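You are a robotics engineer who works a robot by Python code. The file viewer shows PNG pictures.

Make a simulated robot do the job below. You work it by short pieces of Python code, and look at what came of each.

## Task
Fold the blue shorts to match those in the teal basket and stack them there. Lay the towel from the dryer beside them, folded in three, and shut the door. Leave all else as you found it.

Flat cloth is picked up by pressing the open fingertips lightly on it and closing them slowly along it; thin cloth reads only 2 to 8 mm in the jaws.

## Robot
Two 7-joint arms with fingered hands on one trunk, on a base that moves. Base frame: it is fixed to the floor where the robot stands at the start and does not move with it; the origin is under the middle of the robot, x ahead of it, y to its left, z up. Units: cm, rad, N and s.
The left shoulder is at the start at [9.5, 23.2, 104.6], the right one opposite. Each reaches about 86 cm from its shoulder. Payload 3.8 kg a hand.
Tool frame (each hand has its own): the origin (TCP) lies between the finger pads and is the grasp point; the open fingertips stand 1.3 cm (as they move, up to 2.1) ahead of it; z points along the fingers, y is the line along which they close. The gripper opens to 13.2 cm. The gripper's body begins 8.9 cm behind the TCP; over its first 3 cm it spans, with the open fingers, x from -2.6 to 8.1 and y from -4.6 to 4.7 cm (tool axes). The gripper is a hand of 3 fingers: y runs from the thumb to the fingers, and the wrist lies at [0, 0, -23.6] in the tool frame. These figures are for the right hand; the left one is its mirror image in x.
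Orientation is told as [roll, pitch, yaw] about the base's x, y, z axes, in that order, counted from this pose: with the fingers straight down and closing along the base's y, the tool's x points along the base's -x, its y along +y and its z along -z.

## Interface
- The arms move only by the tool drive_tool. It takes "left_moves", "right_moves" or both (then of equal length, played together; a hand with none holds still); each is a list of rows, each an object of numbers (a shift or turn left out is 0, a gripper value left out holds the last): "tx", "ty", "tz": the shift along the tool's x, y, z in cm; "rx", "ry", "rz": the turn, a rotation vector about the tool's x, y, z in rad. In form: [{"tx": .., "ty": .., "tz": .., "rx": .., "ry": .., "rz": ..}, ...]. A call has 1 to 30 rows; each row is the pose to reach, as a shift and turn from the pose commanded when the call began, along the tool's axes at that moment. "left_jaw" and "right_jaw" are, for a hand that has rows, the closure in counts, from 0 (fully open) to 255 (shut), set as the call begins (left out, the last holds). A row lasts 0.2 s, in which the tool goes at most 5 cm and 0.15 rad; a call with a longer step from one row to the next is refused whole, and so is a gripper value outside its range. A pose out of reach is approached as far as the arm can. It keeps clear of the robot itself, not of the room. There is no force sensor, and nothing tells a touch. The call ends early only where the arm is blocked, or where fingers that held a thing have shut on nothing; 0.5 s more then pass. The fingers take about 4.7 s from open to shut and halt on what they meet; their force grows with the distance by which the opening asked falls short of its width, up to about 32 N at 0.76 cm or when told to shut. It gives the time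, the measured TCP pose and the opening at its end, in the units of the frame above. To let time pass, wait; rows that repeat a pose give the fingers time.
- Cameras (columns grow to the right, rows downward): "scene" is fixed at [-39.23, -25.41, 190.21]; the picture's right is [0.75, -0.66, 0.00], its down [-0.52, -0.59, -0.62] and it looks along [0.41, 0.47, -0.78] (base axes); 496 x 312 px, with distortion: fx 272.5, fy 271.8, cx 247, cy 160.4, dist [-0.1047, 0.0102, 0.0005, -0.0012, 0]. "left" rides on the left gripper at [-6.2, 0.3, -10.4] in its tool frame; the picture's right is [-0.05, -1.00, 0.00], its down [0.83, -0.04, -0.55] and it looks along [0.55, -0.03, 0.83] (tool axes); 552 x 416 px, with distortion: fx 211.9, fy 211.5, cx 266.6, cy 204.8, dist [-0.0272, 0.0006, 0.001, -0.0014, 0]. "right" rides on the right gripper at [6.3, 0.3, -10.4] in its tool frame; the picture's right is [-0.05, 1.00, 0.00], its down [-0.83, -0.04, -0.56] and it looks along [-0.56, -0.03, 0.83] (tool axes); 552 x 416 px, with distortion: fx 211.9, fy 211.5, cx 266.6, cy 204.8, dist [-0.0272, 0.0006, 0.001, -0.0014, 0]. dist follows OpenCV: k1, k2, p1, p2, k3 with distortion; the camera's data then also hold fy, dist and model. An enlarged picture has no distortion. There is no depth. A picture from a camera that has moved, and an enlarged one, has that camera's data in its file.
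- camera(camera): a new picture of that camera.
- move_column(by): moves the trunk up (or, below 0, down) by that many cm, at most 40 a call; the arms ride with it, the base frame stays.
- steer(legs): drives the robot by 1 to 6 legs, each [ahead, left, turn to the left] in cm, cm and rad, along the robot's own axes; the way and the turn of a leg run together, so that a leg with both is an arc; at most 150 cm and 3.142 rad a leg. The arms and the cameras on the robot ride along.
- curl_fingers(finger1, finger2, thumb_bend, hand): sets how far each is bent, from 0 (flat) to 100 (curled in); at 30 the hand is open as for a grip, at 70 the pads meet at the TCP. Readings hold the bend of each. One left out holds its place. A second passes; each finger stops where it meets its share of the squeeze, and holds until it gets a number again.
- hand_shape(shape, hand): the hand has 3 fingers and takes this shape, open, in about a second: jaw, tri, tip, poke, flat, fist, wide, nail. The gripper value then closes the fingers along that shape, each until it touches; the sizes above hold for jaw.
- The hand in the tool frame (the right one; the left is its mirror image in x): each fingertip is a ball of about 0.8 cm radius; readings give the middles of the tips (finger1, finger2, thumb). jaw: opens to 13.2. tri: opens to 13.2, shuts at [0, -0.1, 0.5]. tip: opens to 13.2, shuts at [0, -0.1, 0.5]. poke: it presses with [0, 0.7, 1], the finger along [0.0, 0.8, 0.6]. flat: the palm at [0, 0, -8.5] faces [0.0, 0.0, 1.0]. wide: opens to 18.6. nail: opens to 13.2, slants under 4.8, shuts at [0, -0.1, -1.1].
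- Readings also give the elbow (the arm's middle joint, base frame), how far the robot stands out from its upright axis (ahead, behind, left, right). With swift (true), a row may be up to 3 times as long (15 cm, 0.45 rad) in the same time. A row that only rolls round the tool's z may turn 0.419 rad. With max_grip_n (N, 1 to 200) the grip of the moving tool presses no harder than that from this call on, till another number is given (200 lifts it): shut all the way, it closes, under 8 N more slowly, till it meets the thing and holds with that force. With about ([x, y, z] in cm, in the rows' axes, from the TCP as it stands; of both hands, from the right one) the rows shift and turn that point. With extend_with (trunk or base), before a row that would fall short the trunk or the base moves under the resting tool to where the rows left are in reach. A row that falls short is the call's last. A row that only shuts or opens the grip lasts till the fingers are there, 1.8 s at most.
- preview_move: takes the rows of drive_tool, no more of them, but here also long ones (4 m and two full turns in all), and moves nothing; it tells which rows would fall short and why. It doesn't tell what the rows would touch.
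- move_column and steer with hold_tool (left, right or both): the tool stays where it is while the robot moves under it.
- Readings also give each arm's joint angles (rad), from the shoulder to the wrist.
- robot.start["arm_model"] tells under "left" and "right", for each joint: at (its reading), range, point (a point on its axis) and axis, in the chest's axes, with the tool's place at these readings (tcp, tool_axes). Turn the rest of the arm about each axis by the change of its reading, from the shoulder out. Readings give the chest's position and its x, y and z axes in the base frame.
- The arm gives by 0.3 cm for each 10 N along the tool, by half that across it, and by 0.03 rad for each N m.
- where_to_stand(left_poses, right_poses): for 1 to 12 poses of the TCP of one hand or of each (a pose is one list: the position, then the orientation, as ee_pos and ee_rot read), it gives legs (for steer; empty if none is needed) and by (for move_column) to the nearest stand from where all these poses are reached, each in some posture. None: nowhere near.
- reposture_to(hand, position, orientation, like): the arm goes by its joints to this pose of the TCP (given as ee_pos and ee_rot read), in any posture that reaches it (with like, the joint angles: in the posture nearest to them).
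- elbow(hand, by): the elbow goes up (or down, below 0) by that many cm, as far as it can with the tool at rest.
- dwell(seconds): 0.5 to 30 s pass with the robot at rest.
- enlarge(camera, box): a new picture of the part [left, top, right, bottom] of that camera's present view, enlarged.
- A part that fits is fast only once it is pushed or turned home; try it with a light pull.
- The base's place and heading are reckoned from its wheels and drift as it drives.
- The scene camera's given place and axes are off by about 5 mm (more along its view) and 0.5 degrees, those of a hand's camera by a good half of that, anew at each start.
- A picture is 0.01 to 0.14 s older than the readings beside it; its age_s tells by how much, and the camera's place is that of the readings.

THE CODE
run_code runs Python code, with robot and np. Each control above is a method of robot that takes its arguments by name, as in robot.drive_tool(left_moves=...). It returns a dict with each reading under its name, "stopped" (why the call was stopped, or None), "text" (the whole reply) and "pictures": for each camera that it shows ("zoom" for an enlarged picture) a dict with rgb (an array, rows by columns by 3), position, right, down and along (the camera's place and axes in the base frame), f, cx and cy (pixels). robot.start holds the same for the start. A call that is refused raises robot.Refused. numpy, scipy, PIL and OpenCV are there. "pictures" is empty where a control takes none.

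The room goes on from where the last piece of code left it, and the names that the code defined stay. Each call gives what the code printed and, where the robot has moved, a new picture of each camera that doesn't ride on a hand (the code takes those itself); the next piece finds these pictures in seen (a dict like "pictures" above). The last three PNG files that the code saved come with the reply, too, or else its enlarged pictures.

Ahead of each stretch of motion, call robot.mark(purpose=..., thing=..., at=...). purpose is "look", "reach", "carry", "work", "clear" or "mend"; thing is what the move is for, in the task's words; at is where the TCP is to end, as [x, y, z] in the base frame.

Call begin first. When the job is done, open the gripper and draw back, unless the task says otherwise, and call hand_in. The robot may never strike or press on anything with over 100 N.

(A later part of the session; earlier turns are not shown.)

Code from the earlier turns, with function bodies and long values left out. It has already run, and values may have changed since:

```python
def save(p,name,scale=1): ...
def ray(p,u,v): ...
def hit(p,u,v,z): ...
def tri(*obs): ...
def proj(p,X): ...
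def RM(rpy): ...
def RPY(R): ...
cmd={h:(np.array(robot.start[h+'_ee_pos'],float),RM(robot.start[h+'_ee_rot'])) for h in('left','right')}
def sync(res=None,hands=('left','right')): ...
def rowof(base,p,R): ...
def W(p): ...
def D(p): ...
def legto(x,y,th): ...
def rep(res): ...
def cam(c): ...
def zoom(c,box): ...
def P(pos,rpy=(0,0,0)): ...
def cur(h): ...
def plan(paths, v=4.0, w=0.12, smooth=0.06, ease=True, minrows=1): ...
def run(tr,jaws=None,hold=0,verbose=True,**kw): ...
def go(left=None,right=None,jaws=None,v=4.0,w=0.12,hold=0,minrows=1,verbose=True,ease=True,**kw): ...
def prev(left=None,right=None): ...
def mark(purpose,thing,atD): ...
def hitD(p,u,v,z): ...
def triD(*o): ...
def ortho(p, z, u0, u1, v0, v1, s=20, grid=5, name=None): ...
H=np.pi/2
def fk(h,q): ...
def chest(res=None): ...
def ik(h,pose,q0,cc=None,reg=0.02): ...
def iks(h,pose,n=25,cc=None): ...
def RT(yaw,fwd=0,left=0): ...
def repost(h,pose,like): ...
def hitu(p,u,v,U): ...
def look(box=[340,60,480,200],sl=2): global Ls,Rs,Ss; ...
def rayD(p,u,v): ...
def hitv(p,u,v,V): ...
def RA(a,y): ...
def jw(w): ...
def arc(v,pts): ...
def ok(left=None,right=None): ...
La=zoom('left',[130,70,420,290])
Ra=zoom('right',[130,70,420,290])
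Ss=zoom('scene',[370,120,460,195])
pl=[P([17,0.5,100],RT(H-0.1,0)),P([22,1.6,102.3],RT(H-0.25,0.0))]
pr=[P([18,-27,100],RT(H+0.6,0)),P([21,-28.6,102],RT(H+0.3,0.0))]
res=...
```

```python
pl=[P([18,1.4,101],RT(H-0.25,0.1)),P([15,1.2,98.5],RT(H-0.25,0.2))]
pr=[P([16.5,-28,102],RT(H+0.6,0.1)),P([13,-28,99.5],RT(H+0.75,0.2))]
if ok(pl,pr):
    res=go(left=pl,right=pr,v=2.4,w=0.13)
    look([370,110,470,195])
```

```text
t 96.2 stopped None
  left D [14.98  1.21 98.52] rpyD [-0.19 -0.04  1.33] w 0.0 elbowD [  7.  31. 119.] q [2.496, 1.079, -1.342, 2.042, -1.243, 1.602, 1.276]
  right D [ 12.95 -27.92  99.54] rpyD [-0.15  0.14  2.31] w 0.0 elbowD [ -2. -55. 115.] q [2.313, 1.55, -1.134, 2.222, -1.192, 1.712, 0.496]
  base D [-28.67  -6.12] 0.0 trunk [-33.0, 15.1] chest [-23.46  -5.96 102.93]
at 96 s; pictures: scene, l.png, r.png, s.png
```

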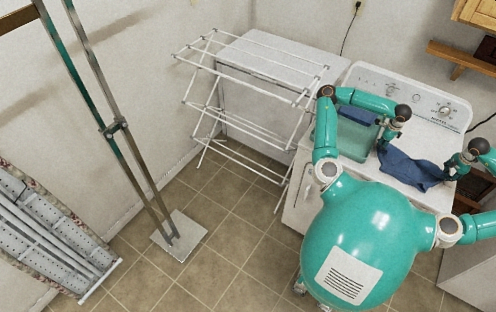

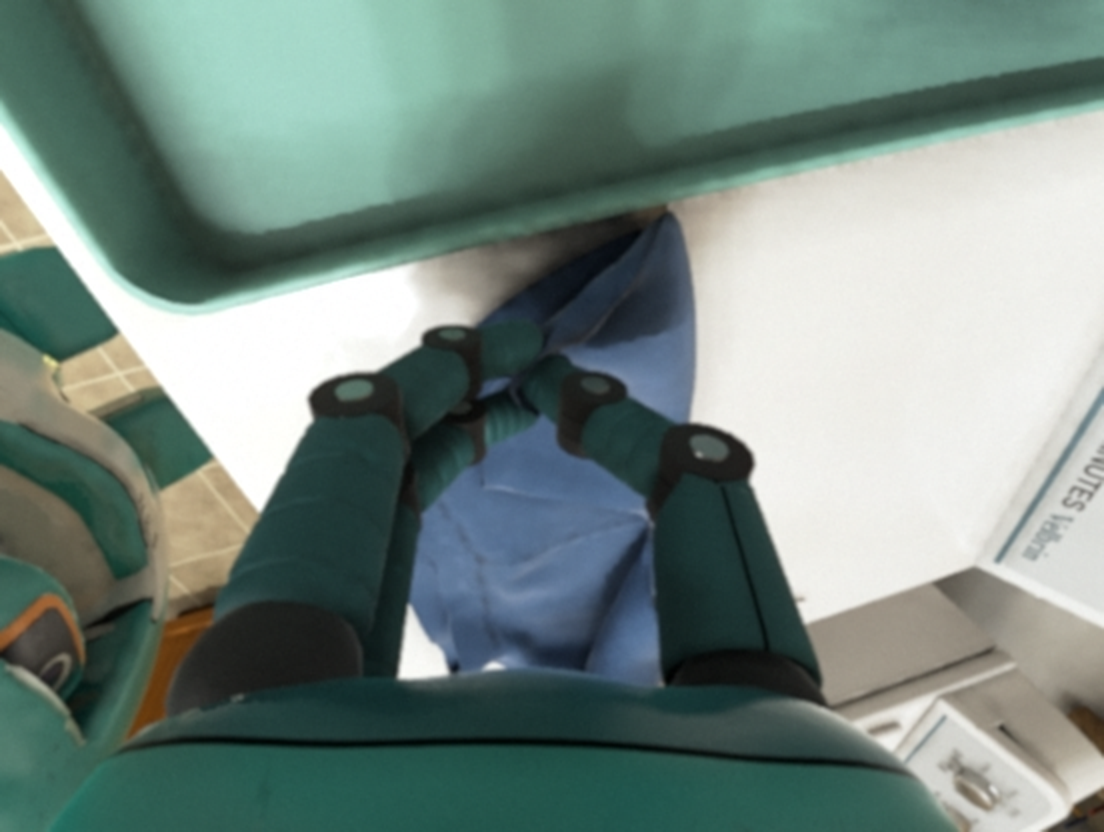

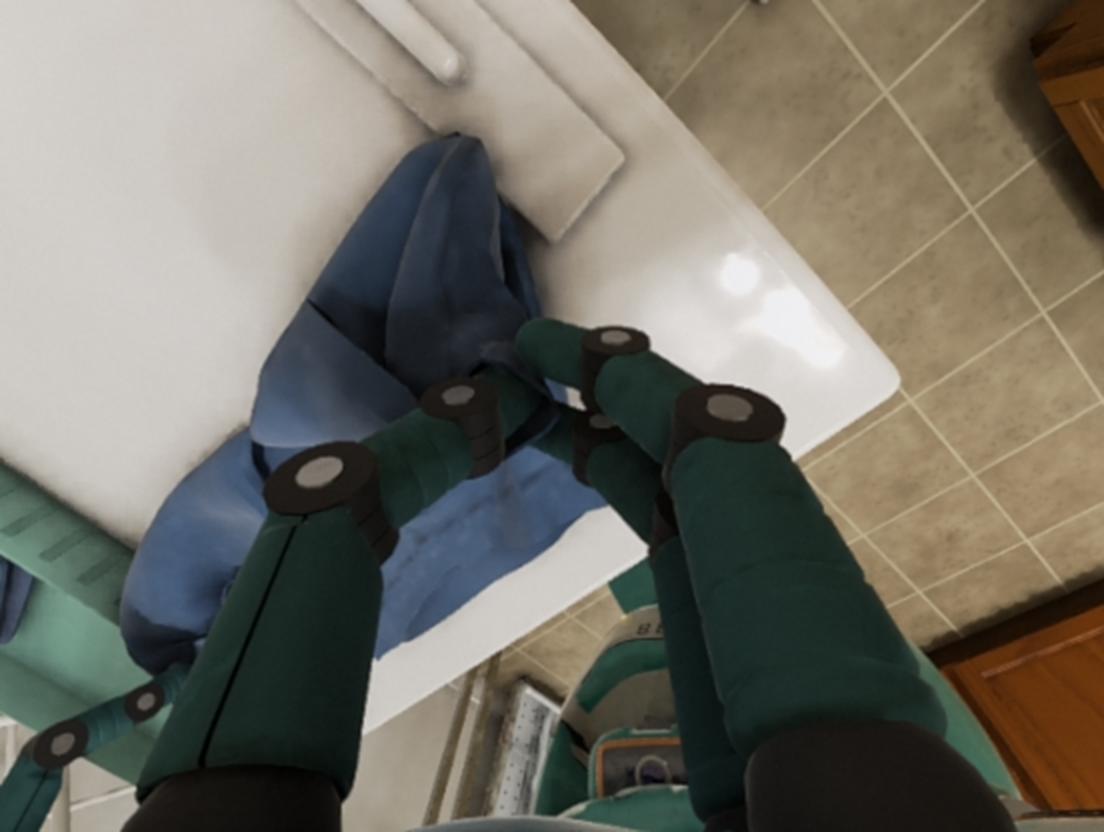

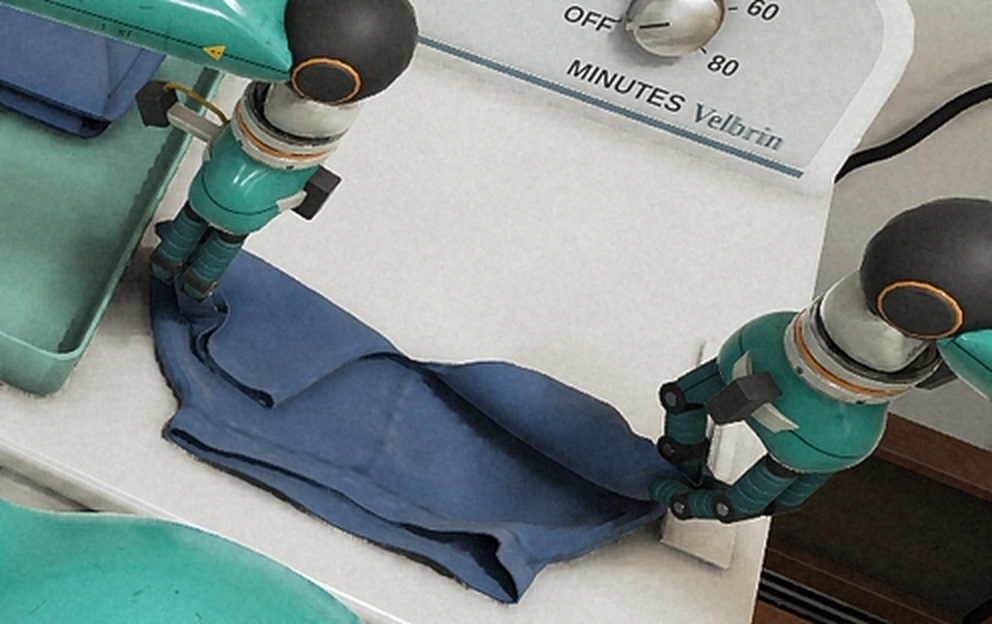

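```python
pl=[P([13.2,0.3,96.8],RT(H-0.1,0.3)),P([12.3,-0.3,95.3],RT(H,0.35))]
pr=[P([11.6,-28.3,97.5],RT(H+0.6,0.25)),P([11,-28.5,95.6],RT(H+0.4,0.3))]
if ok(pl,pr):
    res=go(left=pl,right=pr,v=2.0,w=0.13)
    look([370,110,470,195])
```

```text
t 97.4 stopped None
  left D [12.35 -0.32 95.33] rpyD [-0.35  0.01  1.57] w 0.0 elbowD [  7.  30. 120.] q [2.536, 1.04, -1.405, 2.265, -1.401, 1.508, 1.777]
  right D [ 10.94 -28.45  95.59] rpyD [-0.28  0.11  1.96] w 0.0 elbowD [ -5. -57. 114.] q [2.257, 1.649, -1.145, 2.442, -1.304, 1.587, 0.932]
  base D [-28.67  -6.12] 0.0 trunk [-33.0, 15.1] chest [-23.48  -5.98 102.93]
at 98 s; pictures: scene, l.png, r.png, s.png
```

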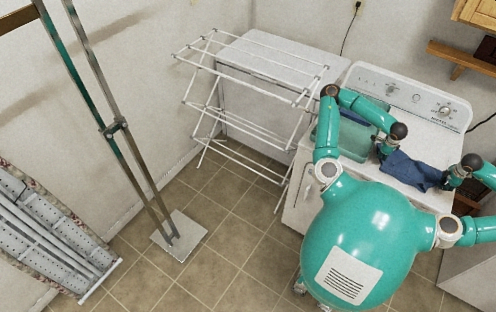

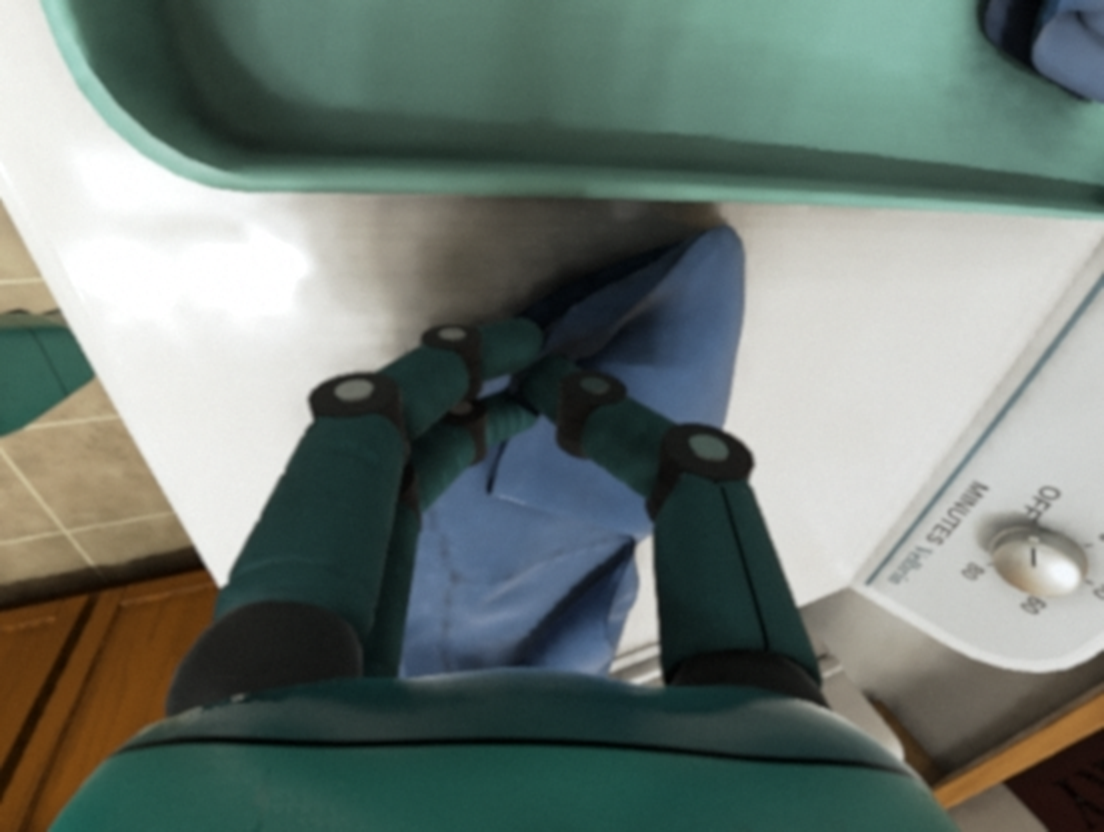

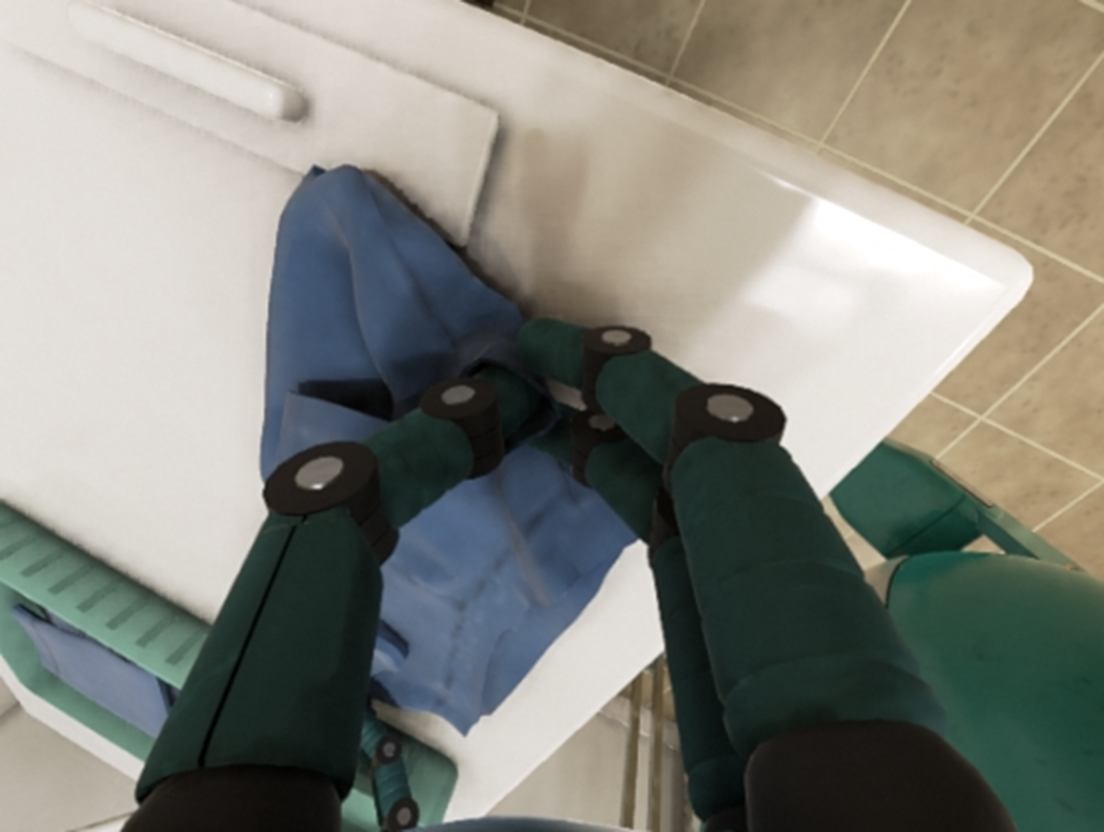

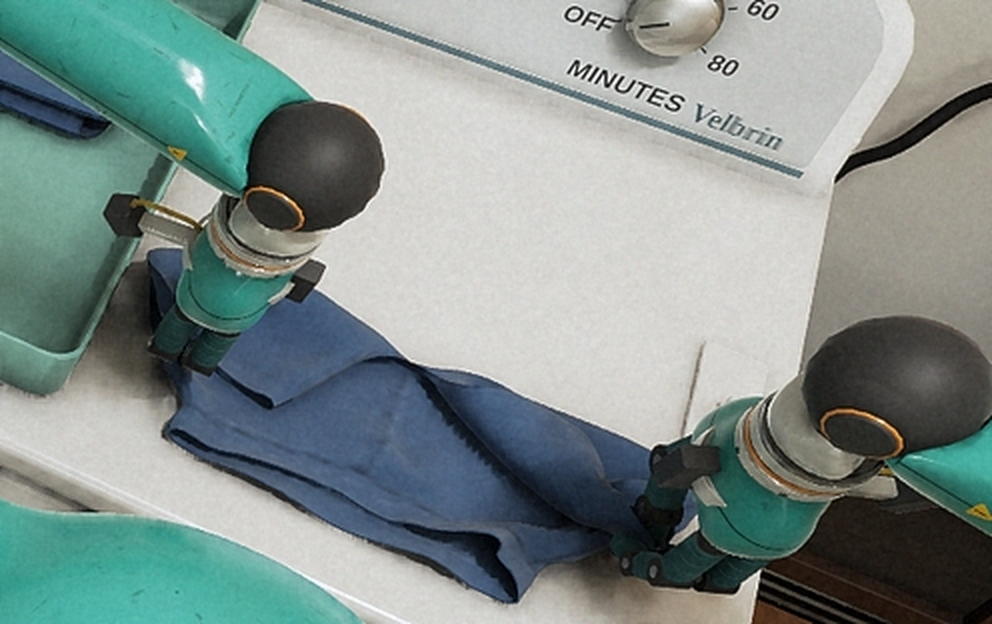

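```python
mark('clear','blue shorts',[16,-23,106])
a=plan({'left':[P([10.6,-0.2,99],RT(H,0.25)),P([14,0,105],RT(H,0.05)),P([16,0,107],RT(H,0))],
        'right':[P([9.8,-28.7,99.3],RT(H+0.4,0.2)),P([13,-26,104.5],RT(H+0.15,0.05)),P([16,-23,106],RT(H))]},v=3.0)
a={h:[cmd[h]]*4+a[h] for h in a}
res=run(a,jaws={'left':jw(3.2),'right':jw(3.2)})
Ls=cam('left');Rs=cam('right');Ss=zoom('scene',[370,130,460,200]); save(Ss,'s.png',3)
La=zoom('left',[130,20,420,290]); save(La,'l.png',2)
Ra=zoom('right',[130,20,420,290]); save(Ra,'r.png',2)
```

```text
t 100.9 stopped None
  left D [ 15.98  -0.01 106.99] rpyD [-0.    0.01  1.56] w 3.26 elbowD [  7.  27. 122.] q [2.597, 0.967, -1.323, 1.634, -1.004, 1.817, 1.321]
  right D [ 15.93 -22.92 106.05] rpyD [0.   0.   1.57] w 3.31 elbowD [  4. -48. 118.] q [2.466, 1.25, -1.216, 1.784, -1.042, 1.911, 1.204]
  base D [-28.67  -6.12] 0.0 trunk [-33.0, 15.1] chest [-23.5   -5.95 103.08]
at 101 s; pictures: scene, s.png, l.png, r.png
```

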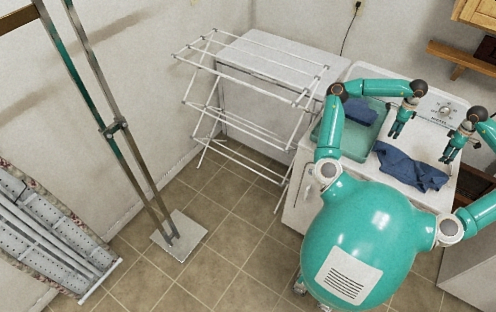

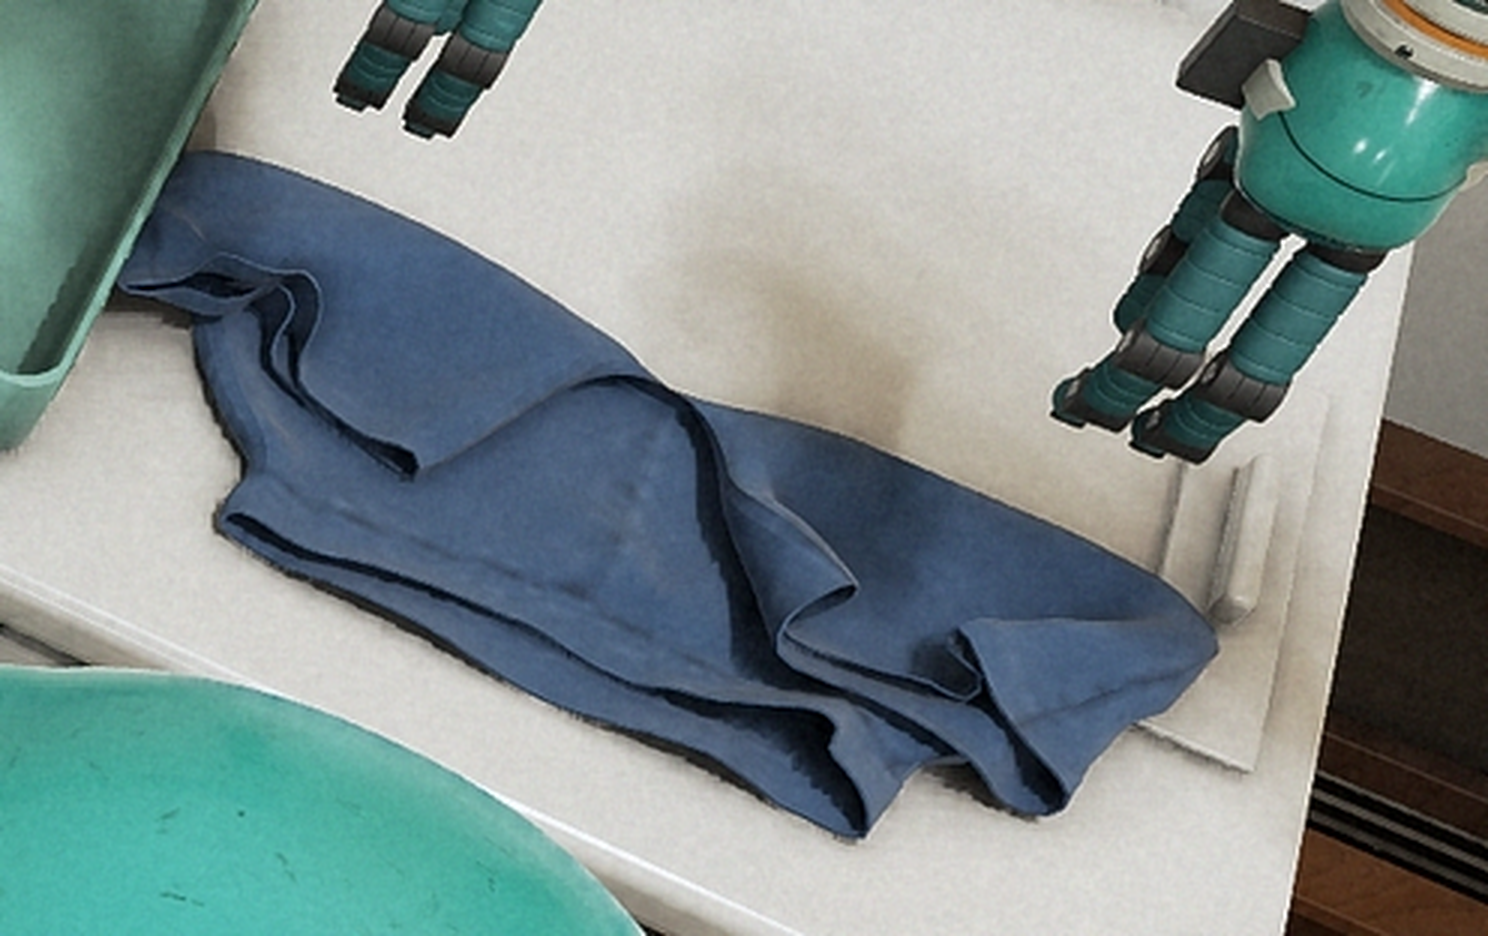

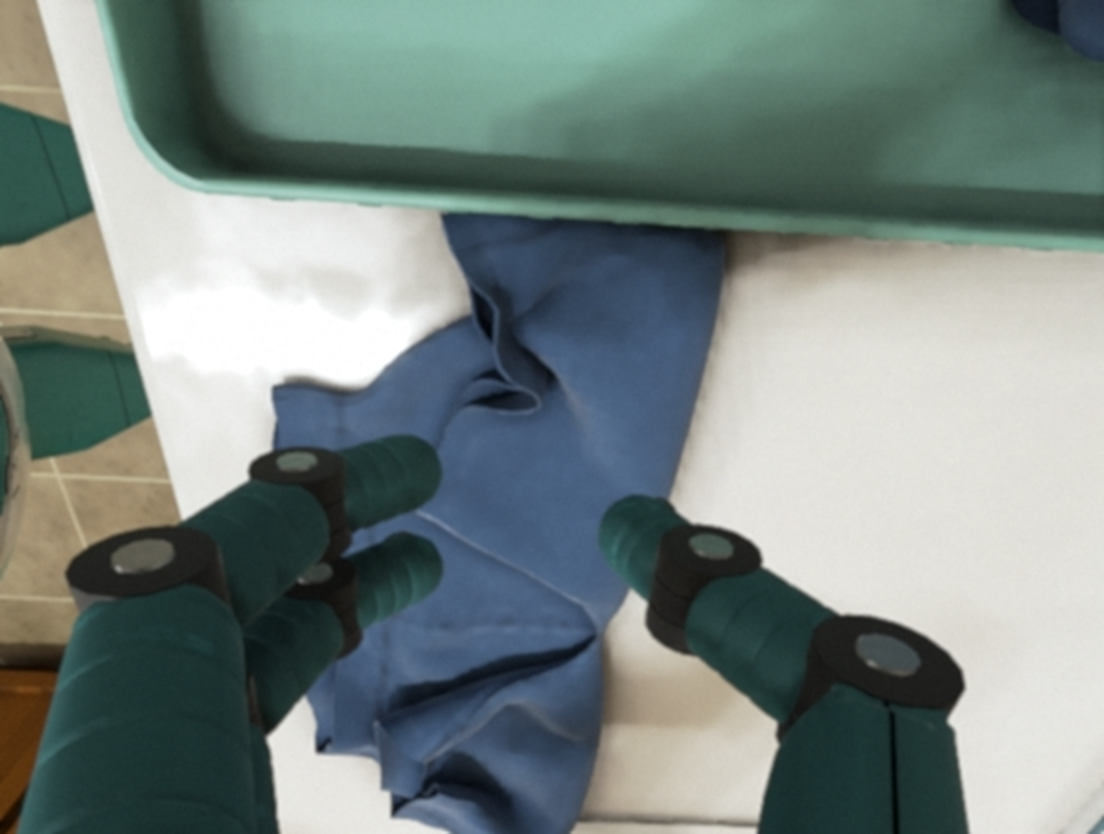

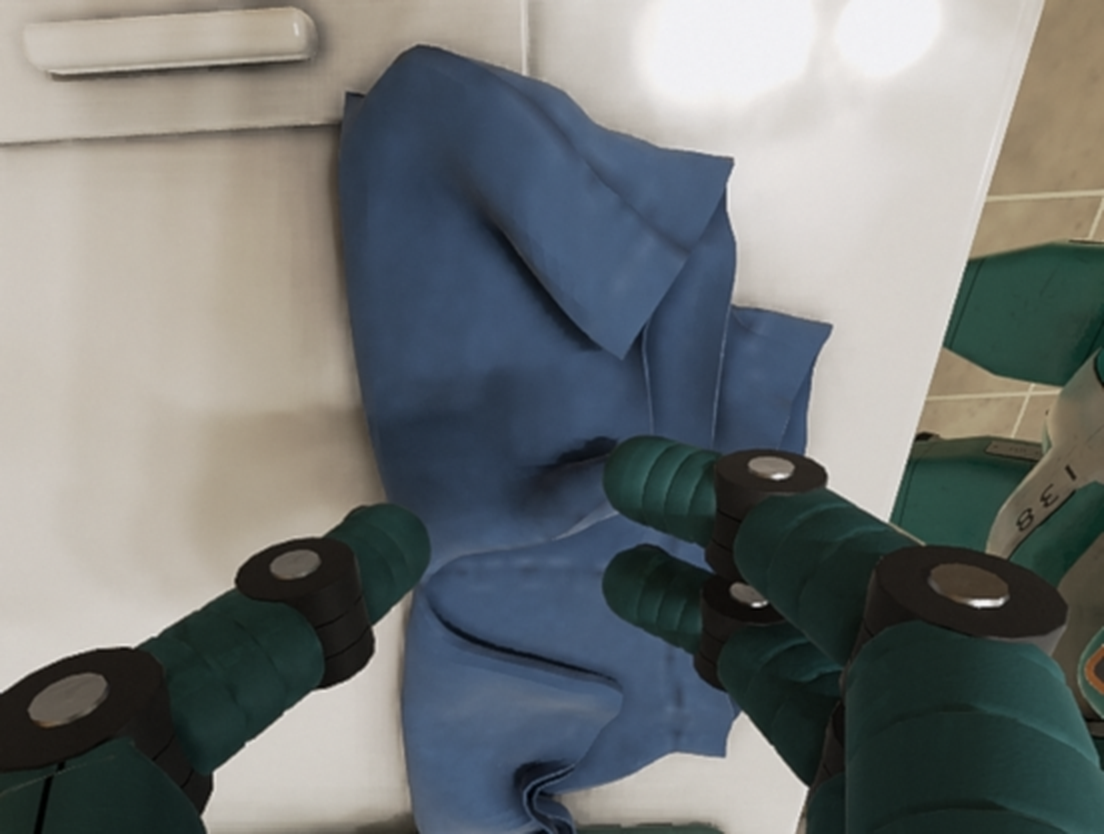

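```python
Lb=zoom('left',[200,190,330,330]); save(Lb,'l.png',2)
Rb=zoom('right',[215,135,340,300]); save(Rb,'r.png',2)
print('L inner',triD((Ss,417/3,470/3),(Ra,620/2,685/2)),triD((Ss,417/3,470/3),(La,415/2,511/2)))
print('L wrinkle',triD((Ss,312/3,275/3),(La,540/2,403/2)))
print('R pleat',triD((Ss,960/3,628/3),(Ra,623/2,358/2)))
print('R outer',triD((Ss,1060/3,812/3),(Ra,733/2,158/2)))
print('waist R',triD((Ss,862/3,836/3),(Ra,831/2,325/2)),'waist L',triD((Ss,220/3,520/3),(La,275/2,387/2)))
print('crotch',triD((Ss,680/3,395/3),(La,597/2,633/2)))
print('R inner',triD((Ss,857/3,588/3),(La,430/2,757/2)))
ortho(Ss,93.3,0,28,-36,8,s=26,name='o.png');
```

```text
L inner (array([11.66, -6.95, 92.94]), [0.28, 0.28]) (array([11.54, -7.16, 92.77]), [0.02, 0.02])
L wrinkle (array([16.58, -1.23, 94.92]), [0.14, 0.14])
R pleat (array([ 12.43, -23.81,  95.29]), [0.24, 0.24])
R outer (array([  8.85, -28.99,  92.63]), [0.1, 0.1])
waist R (array([  4.5 , -23.69,  92.29]), [0.15, 0.15]) waist L (array([ 6.06, -2.06, 92.01]), [0.14, 0.14])
crotch (array([ 20.47, -14.16,  92.53]), [0.25, 0.25])
R inner (array([ 12.07, -20.65,  95.18]), [0.15, 0.15])
at 101 s; pictures: l.png, r.png, o.png
```

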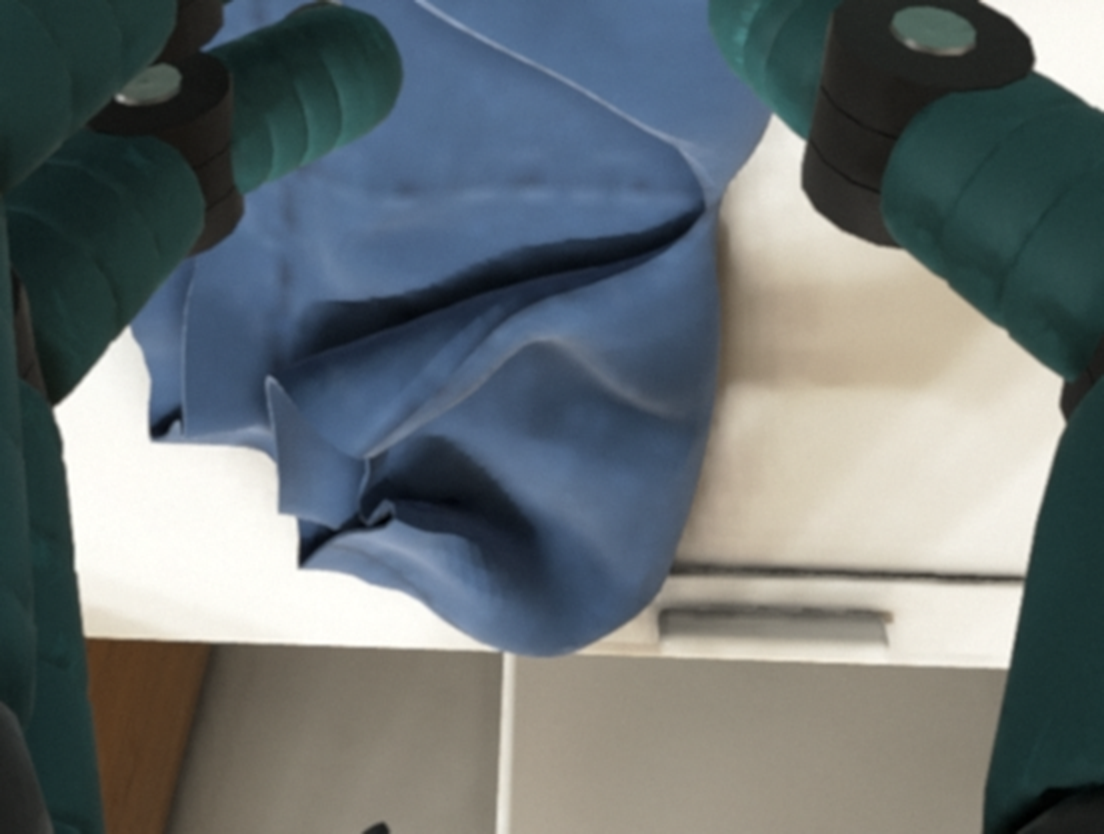

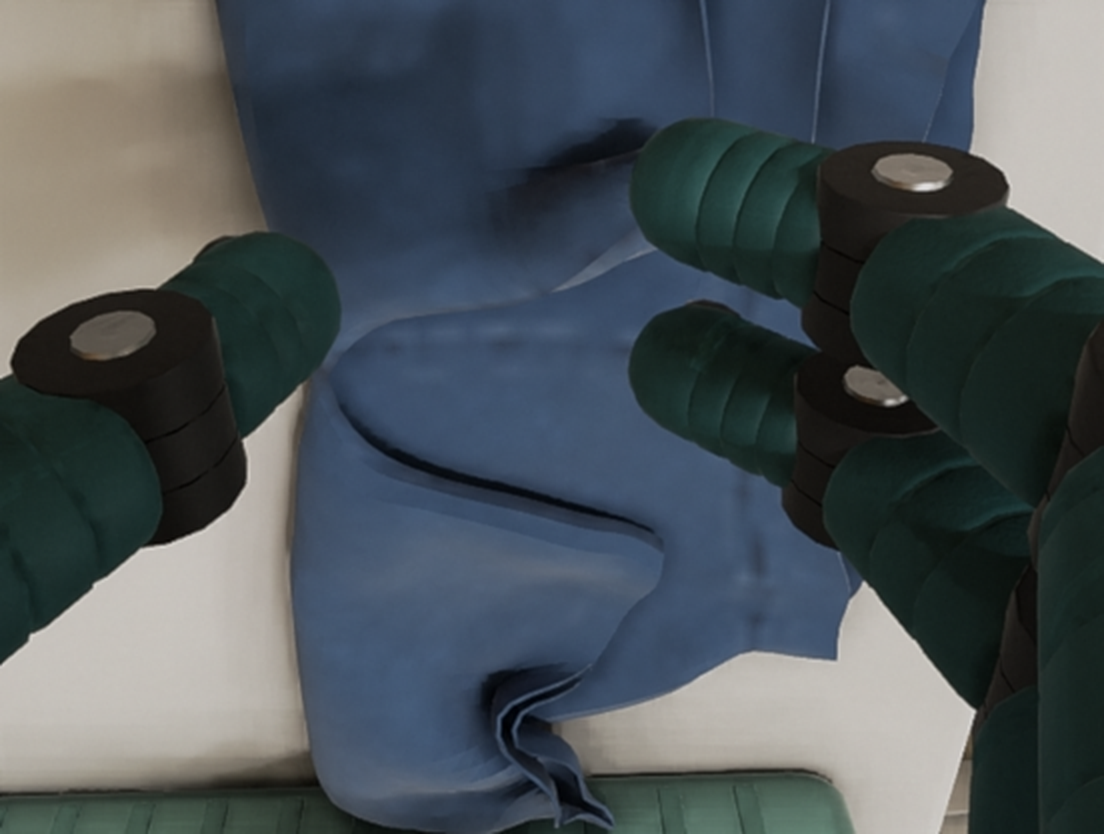

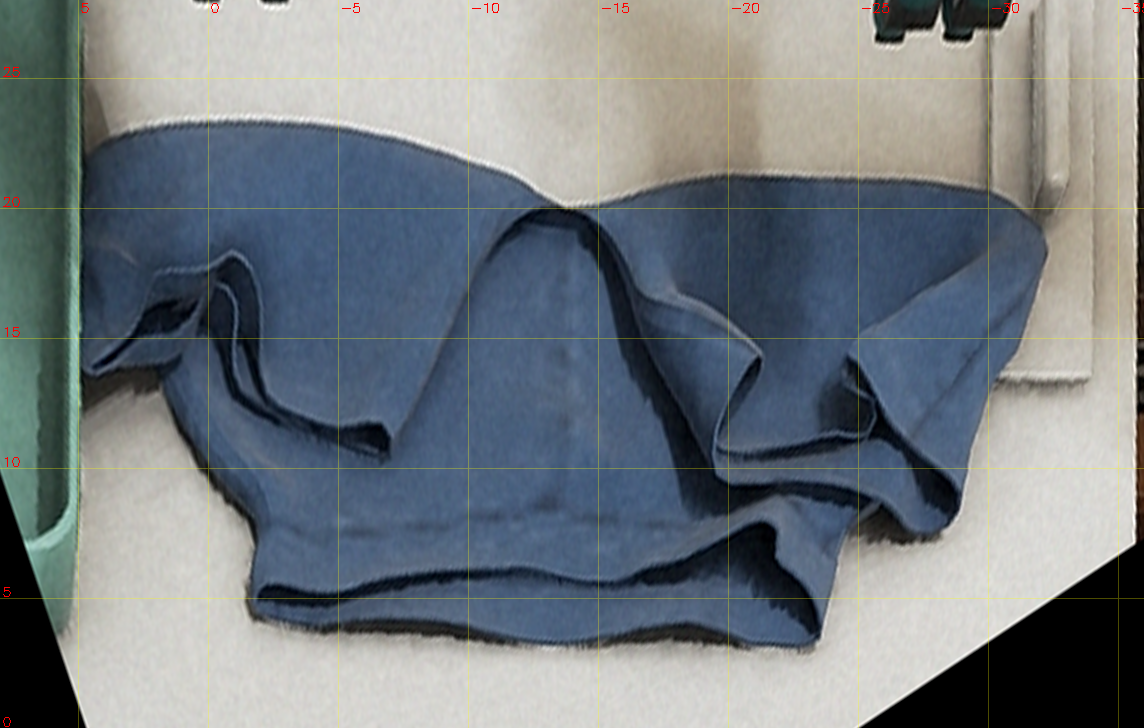

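```python
mark('reach','blue shorts (right inner hem corner)',[12.9,-19.4,95.0])
pr=[P([14,-20.5,102],RT(2.9)),P([12.9,-19.4,98.5],RT(3.66)),P([12.9,-19.4,95.0],RT(3.66))]
pl=[P([15.5,1,106],RT(0.4)),P([15,1,104],RT(-0.3)),P([15,0.5,103],RT(-0.42))]
if ok(pl,pr):
    res=go(left=pl,right=pr,jaws={'left':jw(3.8),'right':jw(4.0)},v=3.0,w=0.145)
    Ra=zoom('right',[130,70,420,290]); save(Ra,'r.png',2)
    La=zoom('left',[200,20,552,290]); save(La,'l.png',2)
    Ss=zoom('scene',[370,130,460,200]); save(Ss,'s.png',2.5)
```

```text
t 104.9 stopped None
  left D [ 14.99   0.49 103.05] rpyD [ 0.   -0.   -0.42] w 3.76 elbowD [  8.  28. 119.] q [2.463, 0.988, -1.225, 1.772, -1.075, 1.803, -0.576]
  right D [ 12.86 -19.31  95.03] rpyD [-0.    0.   -2.62] w 4.05 elbowD [  6. -48. 112.] q [2.157, 1.196, -1.068, 2.091, -1.194, 1.759, -0.642]
  base D [-28.67  -6.12] 0.0 trunk [-33.0, 15.1] chest [-23.49  -5.96 103.06]
at 105 s; pictures: scene, r.png, l.png, s.png
```

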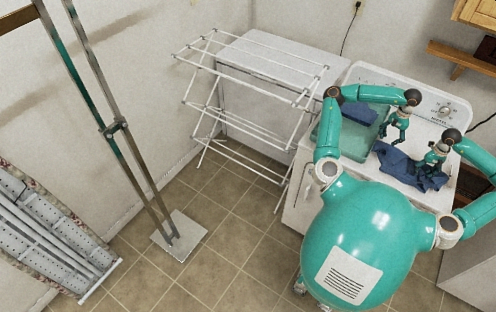

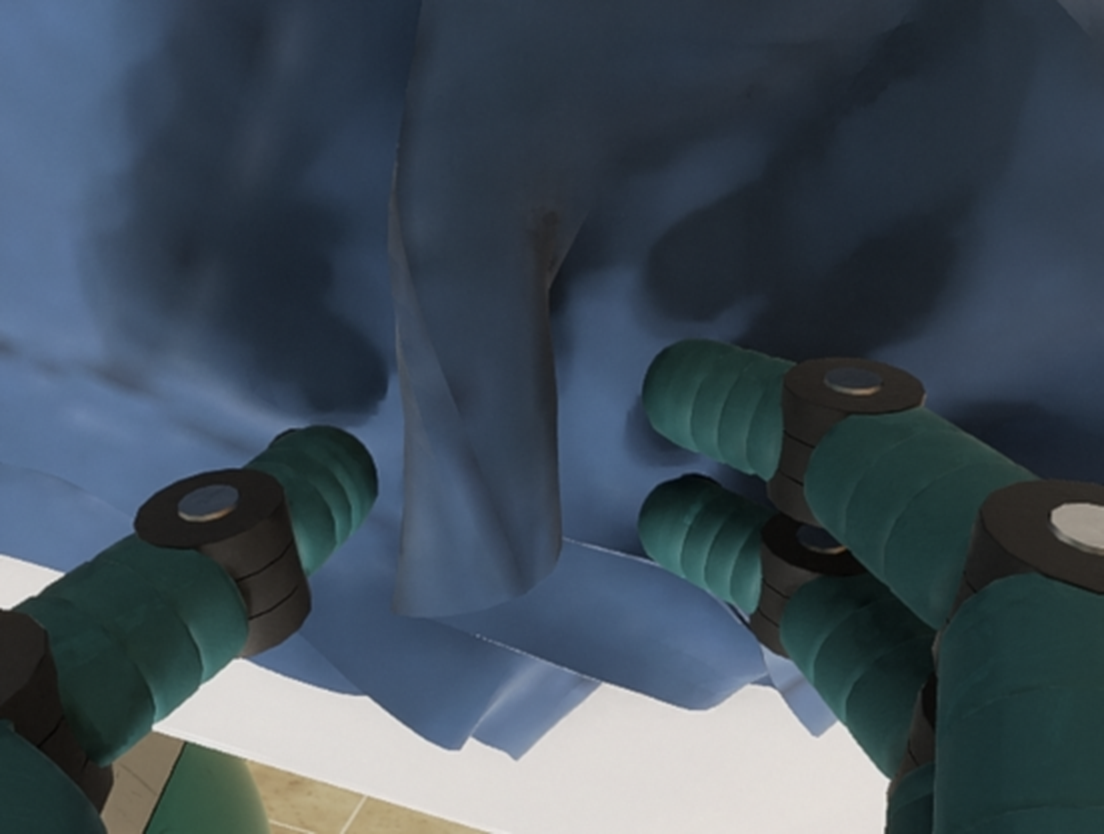

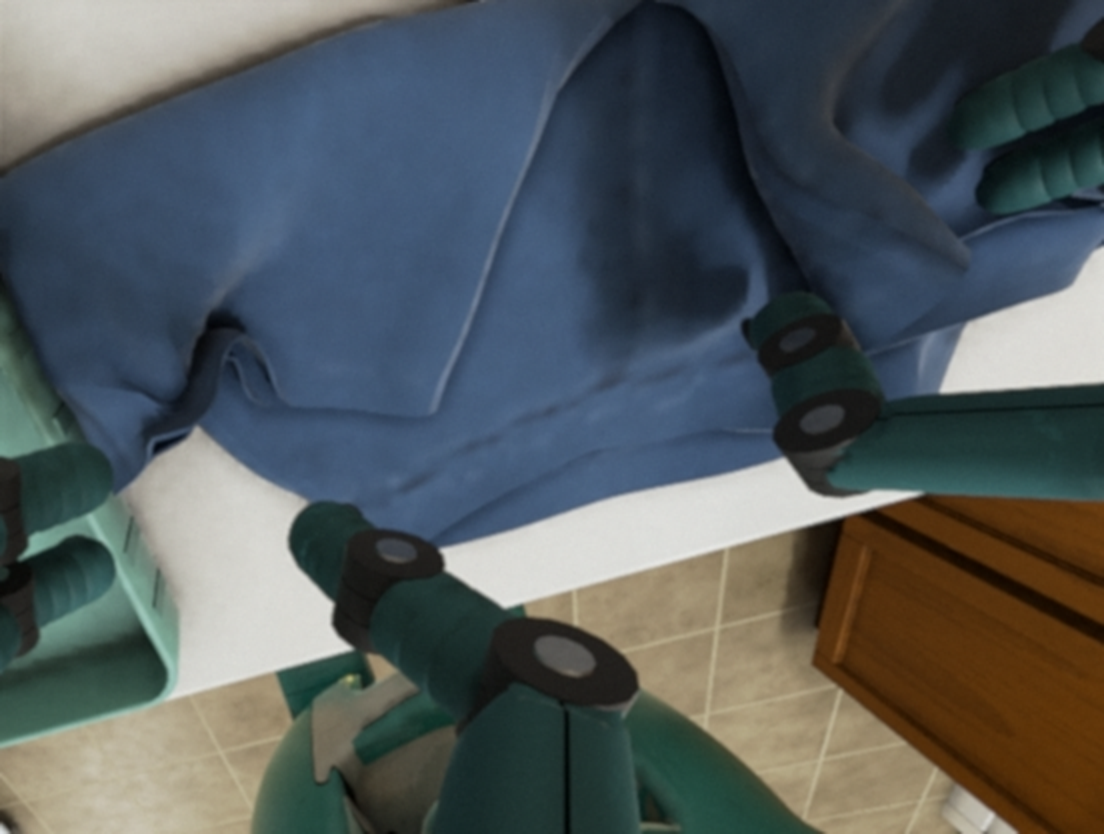

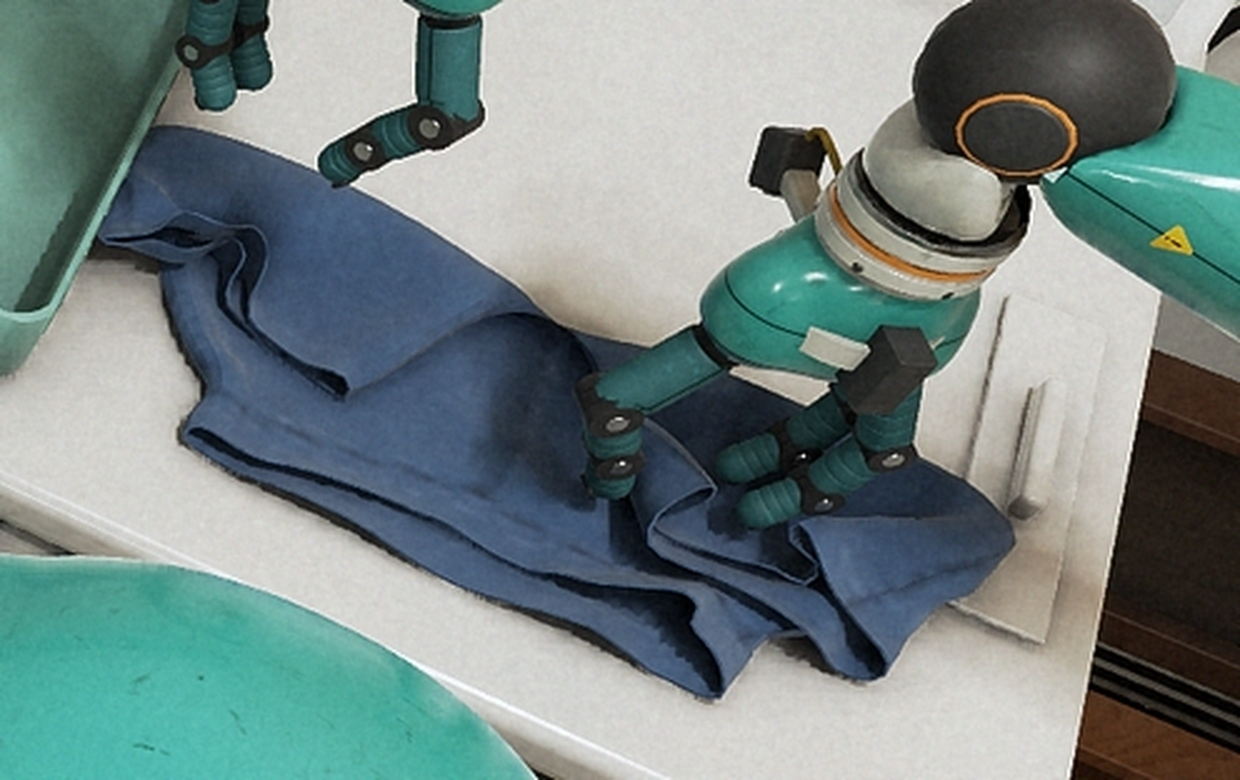

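```python
mark('work','blue shorts (straighten right leg)',[12.3,-15.6,95.0])
res=run({'right':[P([12.7,-19.6,95.0],RT(3.66))]*6},jaws={'right':255},verbose=False)
res=go(right=[P([12.6,-17.8,95.8],RT(3.45)),P([12.3,-15.4,94.9],RT(3.25))],v=1.5)
La=zoom('left',[200,20,552,290]); save(La,'l.png',2)
Ra=zoom('right',[130,20,552,290]); save(Ra,'r.png',2)
Ss=zoom('scene',[370,130,460,200]); save(Ss,'s.png',2.5)
```

```text
t 108.3 stopped None
  left D [ 15.01   0.51 103.04] rpyD [ 0.   -0.   -0.42] w 3.76 elbowD [  8.  28. 119.] q [2.464, 0.99, -1.225, 1.77, -1.073, 1.805, -0.574]
  right D [ 12.28 -15.31  94.97] rpyD [ 0.    0.   -3.03] w 0.0 elbowD [  8. -44. 113.] q [2.244, 1.086, -1.148, 2.058, -1.187, 1.717, -0.152]
  base D [-28.67  -6.12] 0.0 trunk [-33.0, 15.1] chest [-23.48  -5.98 102.96]
at 108 s; pictures: scene, l.png, r.png, s.png
```

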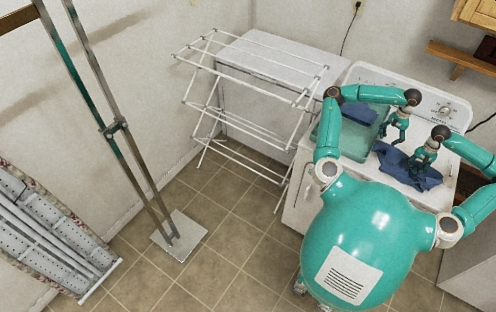

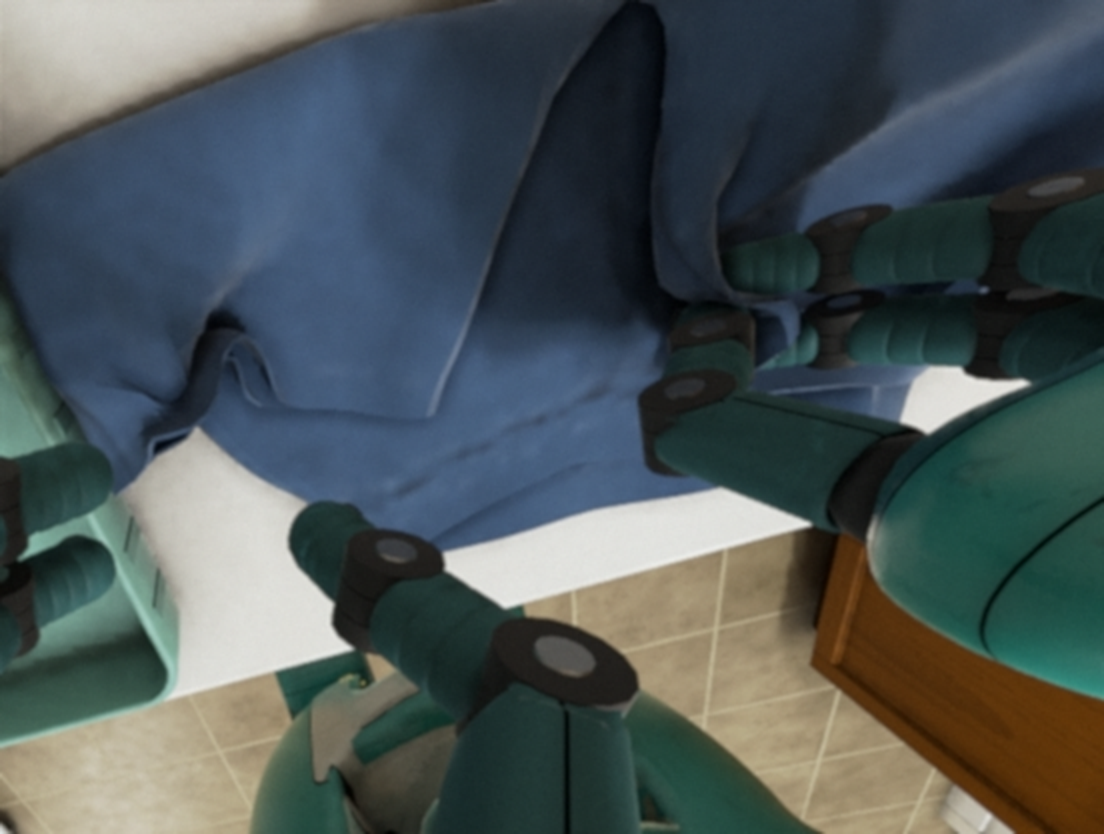

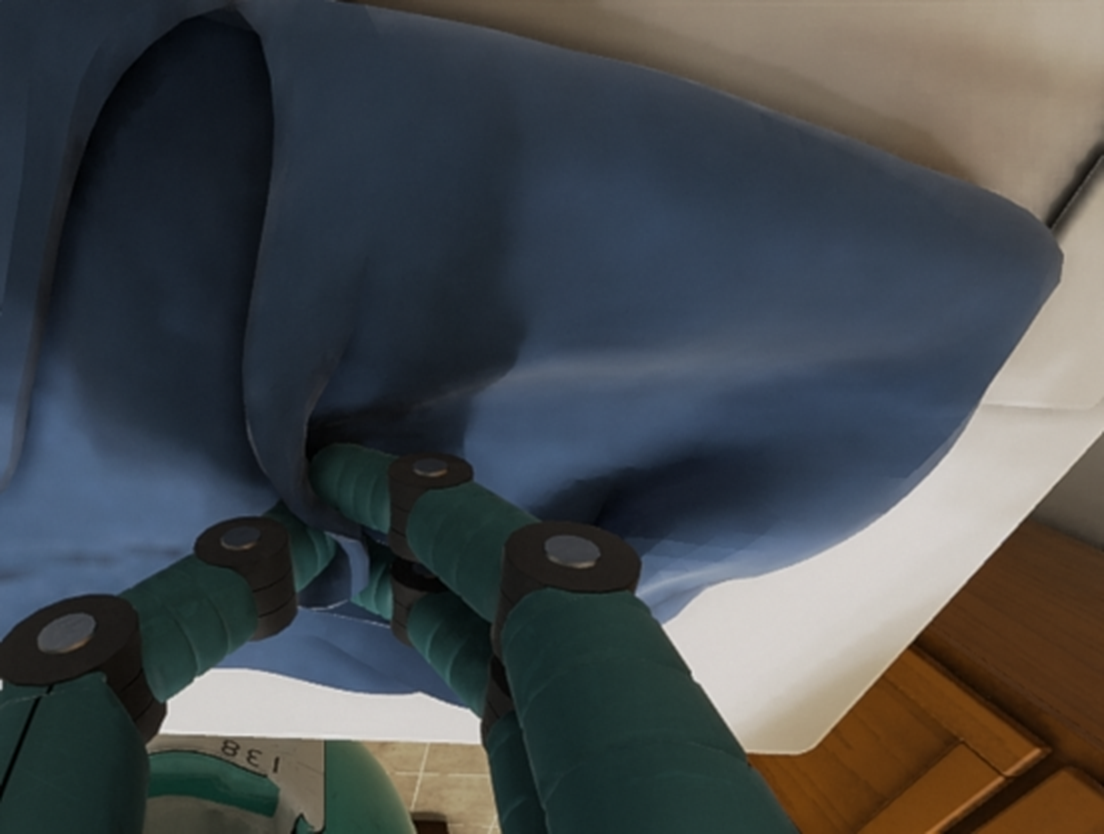

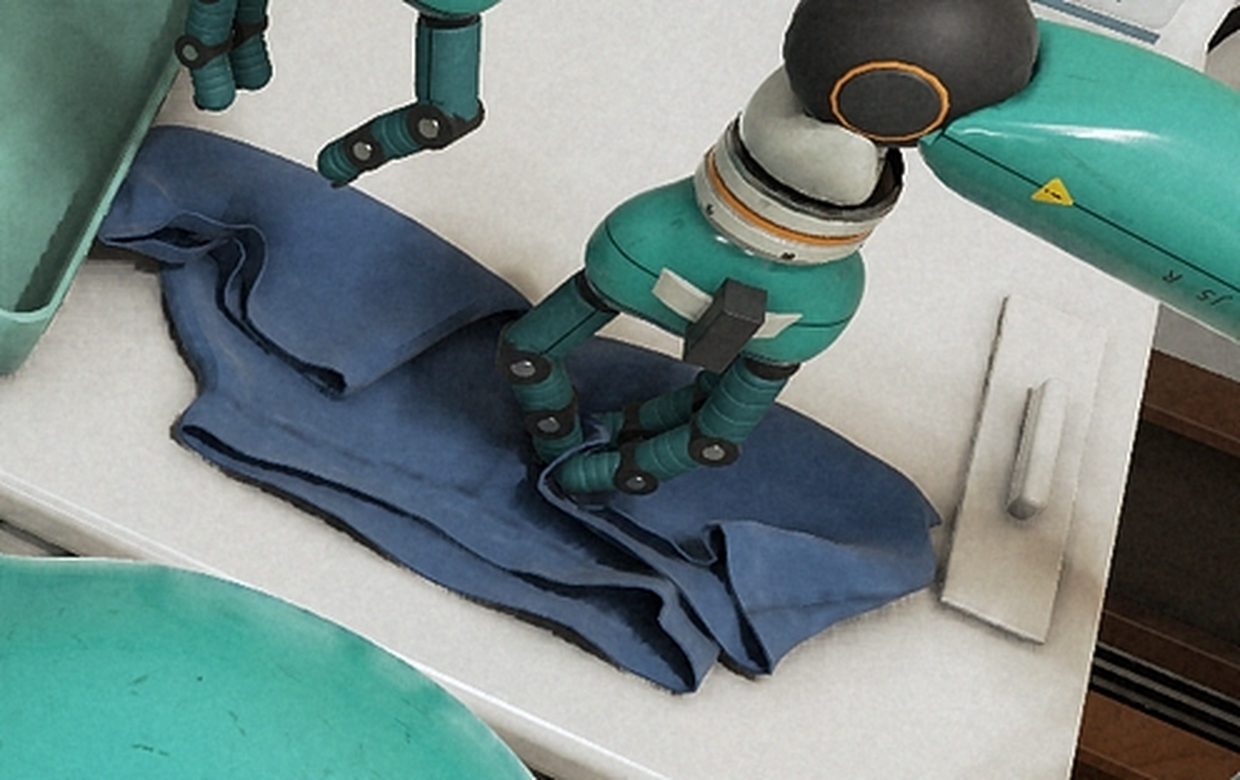

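```python
mark('clear','blue shorts',[13,-27,104])
a=plan({'right':[P([12.3,-16.2,99],RT(3.2)),P([13,-22,103.5],RT(H*2)),P([13,-28,104],RT(H*2))],
        'left':[P([15,0.0,102.5],RT(-0.42)),P([14.2,-4,100],RT(-0.42)),P([13.8,-6.9,96],RT(-0.42))]},v=3.0)
a['right']=[P([12.3,-16.0,94.9],RT(3.25))]+[P([12.3,-16.6,94.9],RT(3.25))]*3+a['right']; a['left']=[cmd['left']]*4+a['left']
res=run(a,jaws={'right':jw(4.0)})
La=zoom('left',[130,20,420,290]); save(La,'l.png',2)
Rs=cam('right'); save(Rs,'r.png',2)
Ss=zoom('scene',[370,130,460,200]); save(Ss,'s.png',2.5)
```

```text
t 110.9 stopped None
  left D [13.73 -6.88 96.01] rpyD [ 0.    0.   -0.42] w 3.76 elbowD [ 11.  23. 116.] q [2.402, 0.789, -1.286, 1.792, -1.18, 1.655, -0.426]
  right D [ 12.9  -28.01 104.04] rpyD [-0.01  0.   -3.14] w 3.92 elbowD [  0. -53. 116.] q [2.349, 1.438, -1.101, 1.958, -1.023, 1.918, -0.393]
  base D [-28.67  -6.12] 0.0 trunk [-33.0, 15.1] chest [-23.48  -5.98 102.97]
at 111 s; pictures: scene, l.png, r.png, s.png
```

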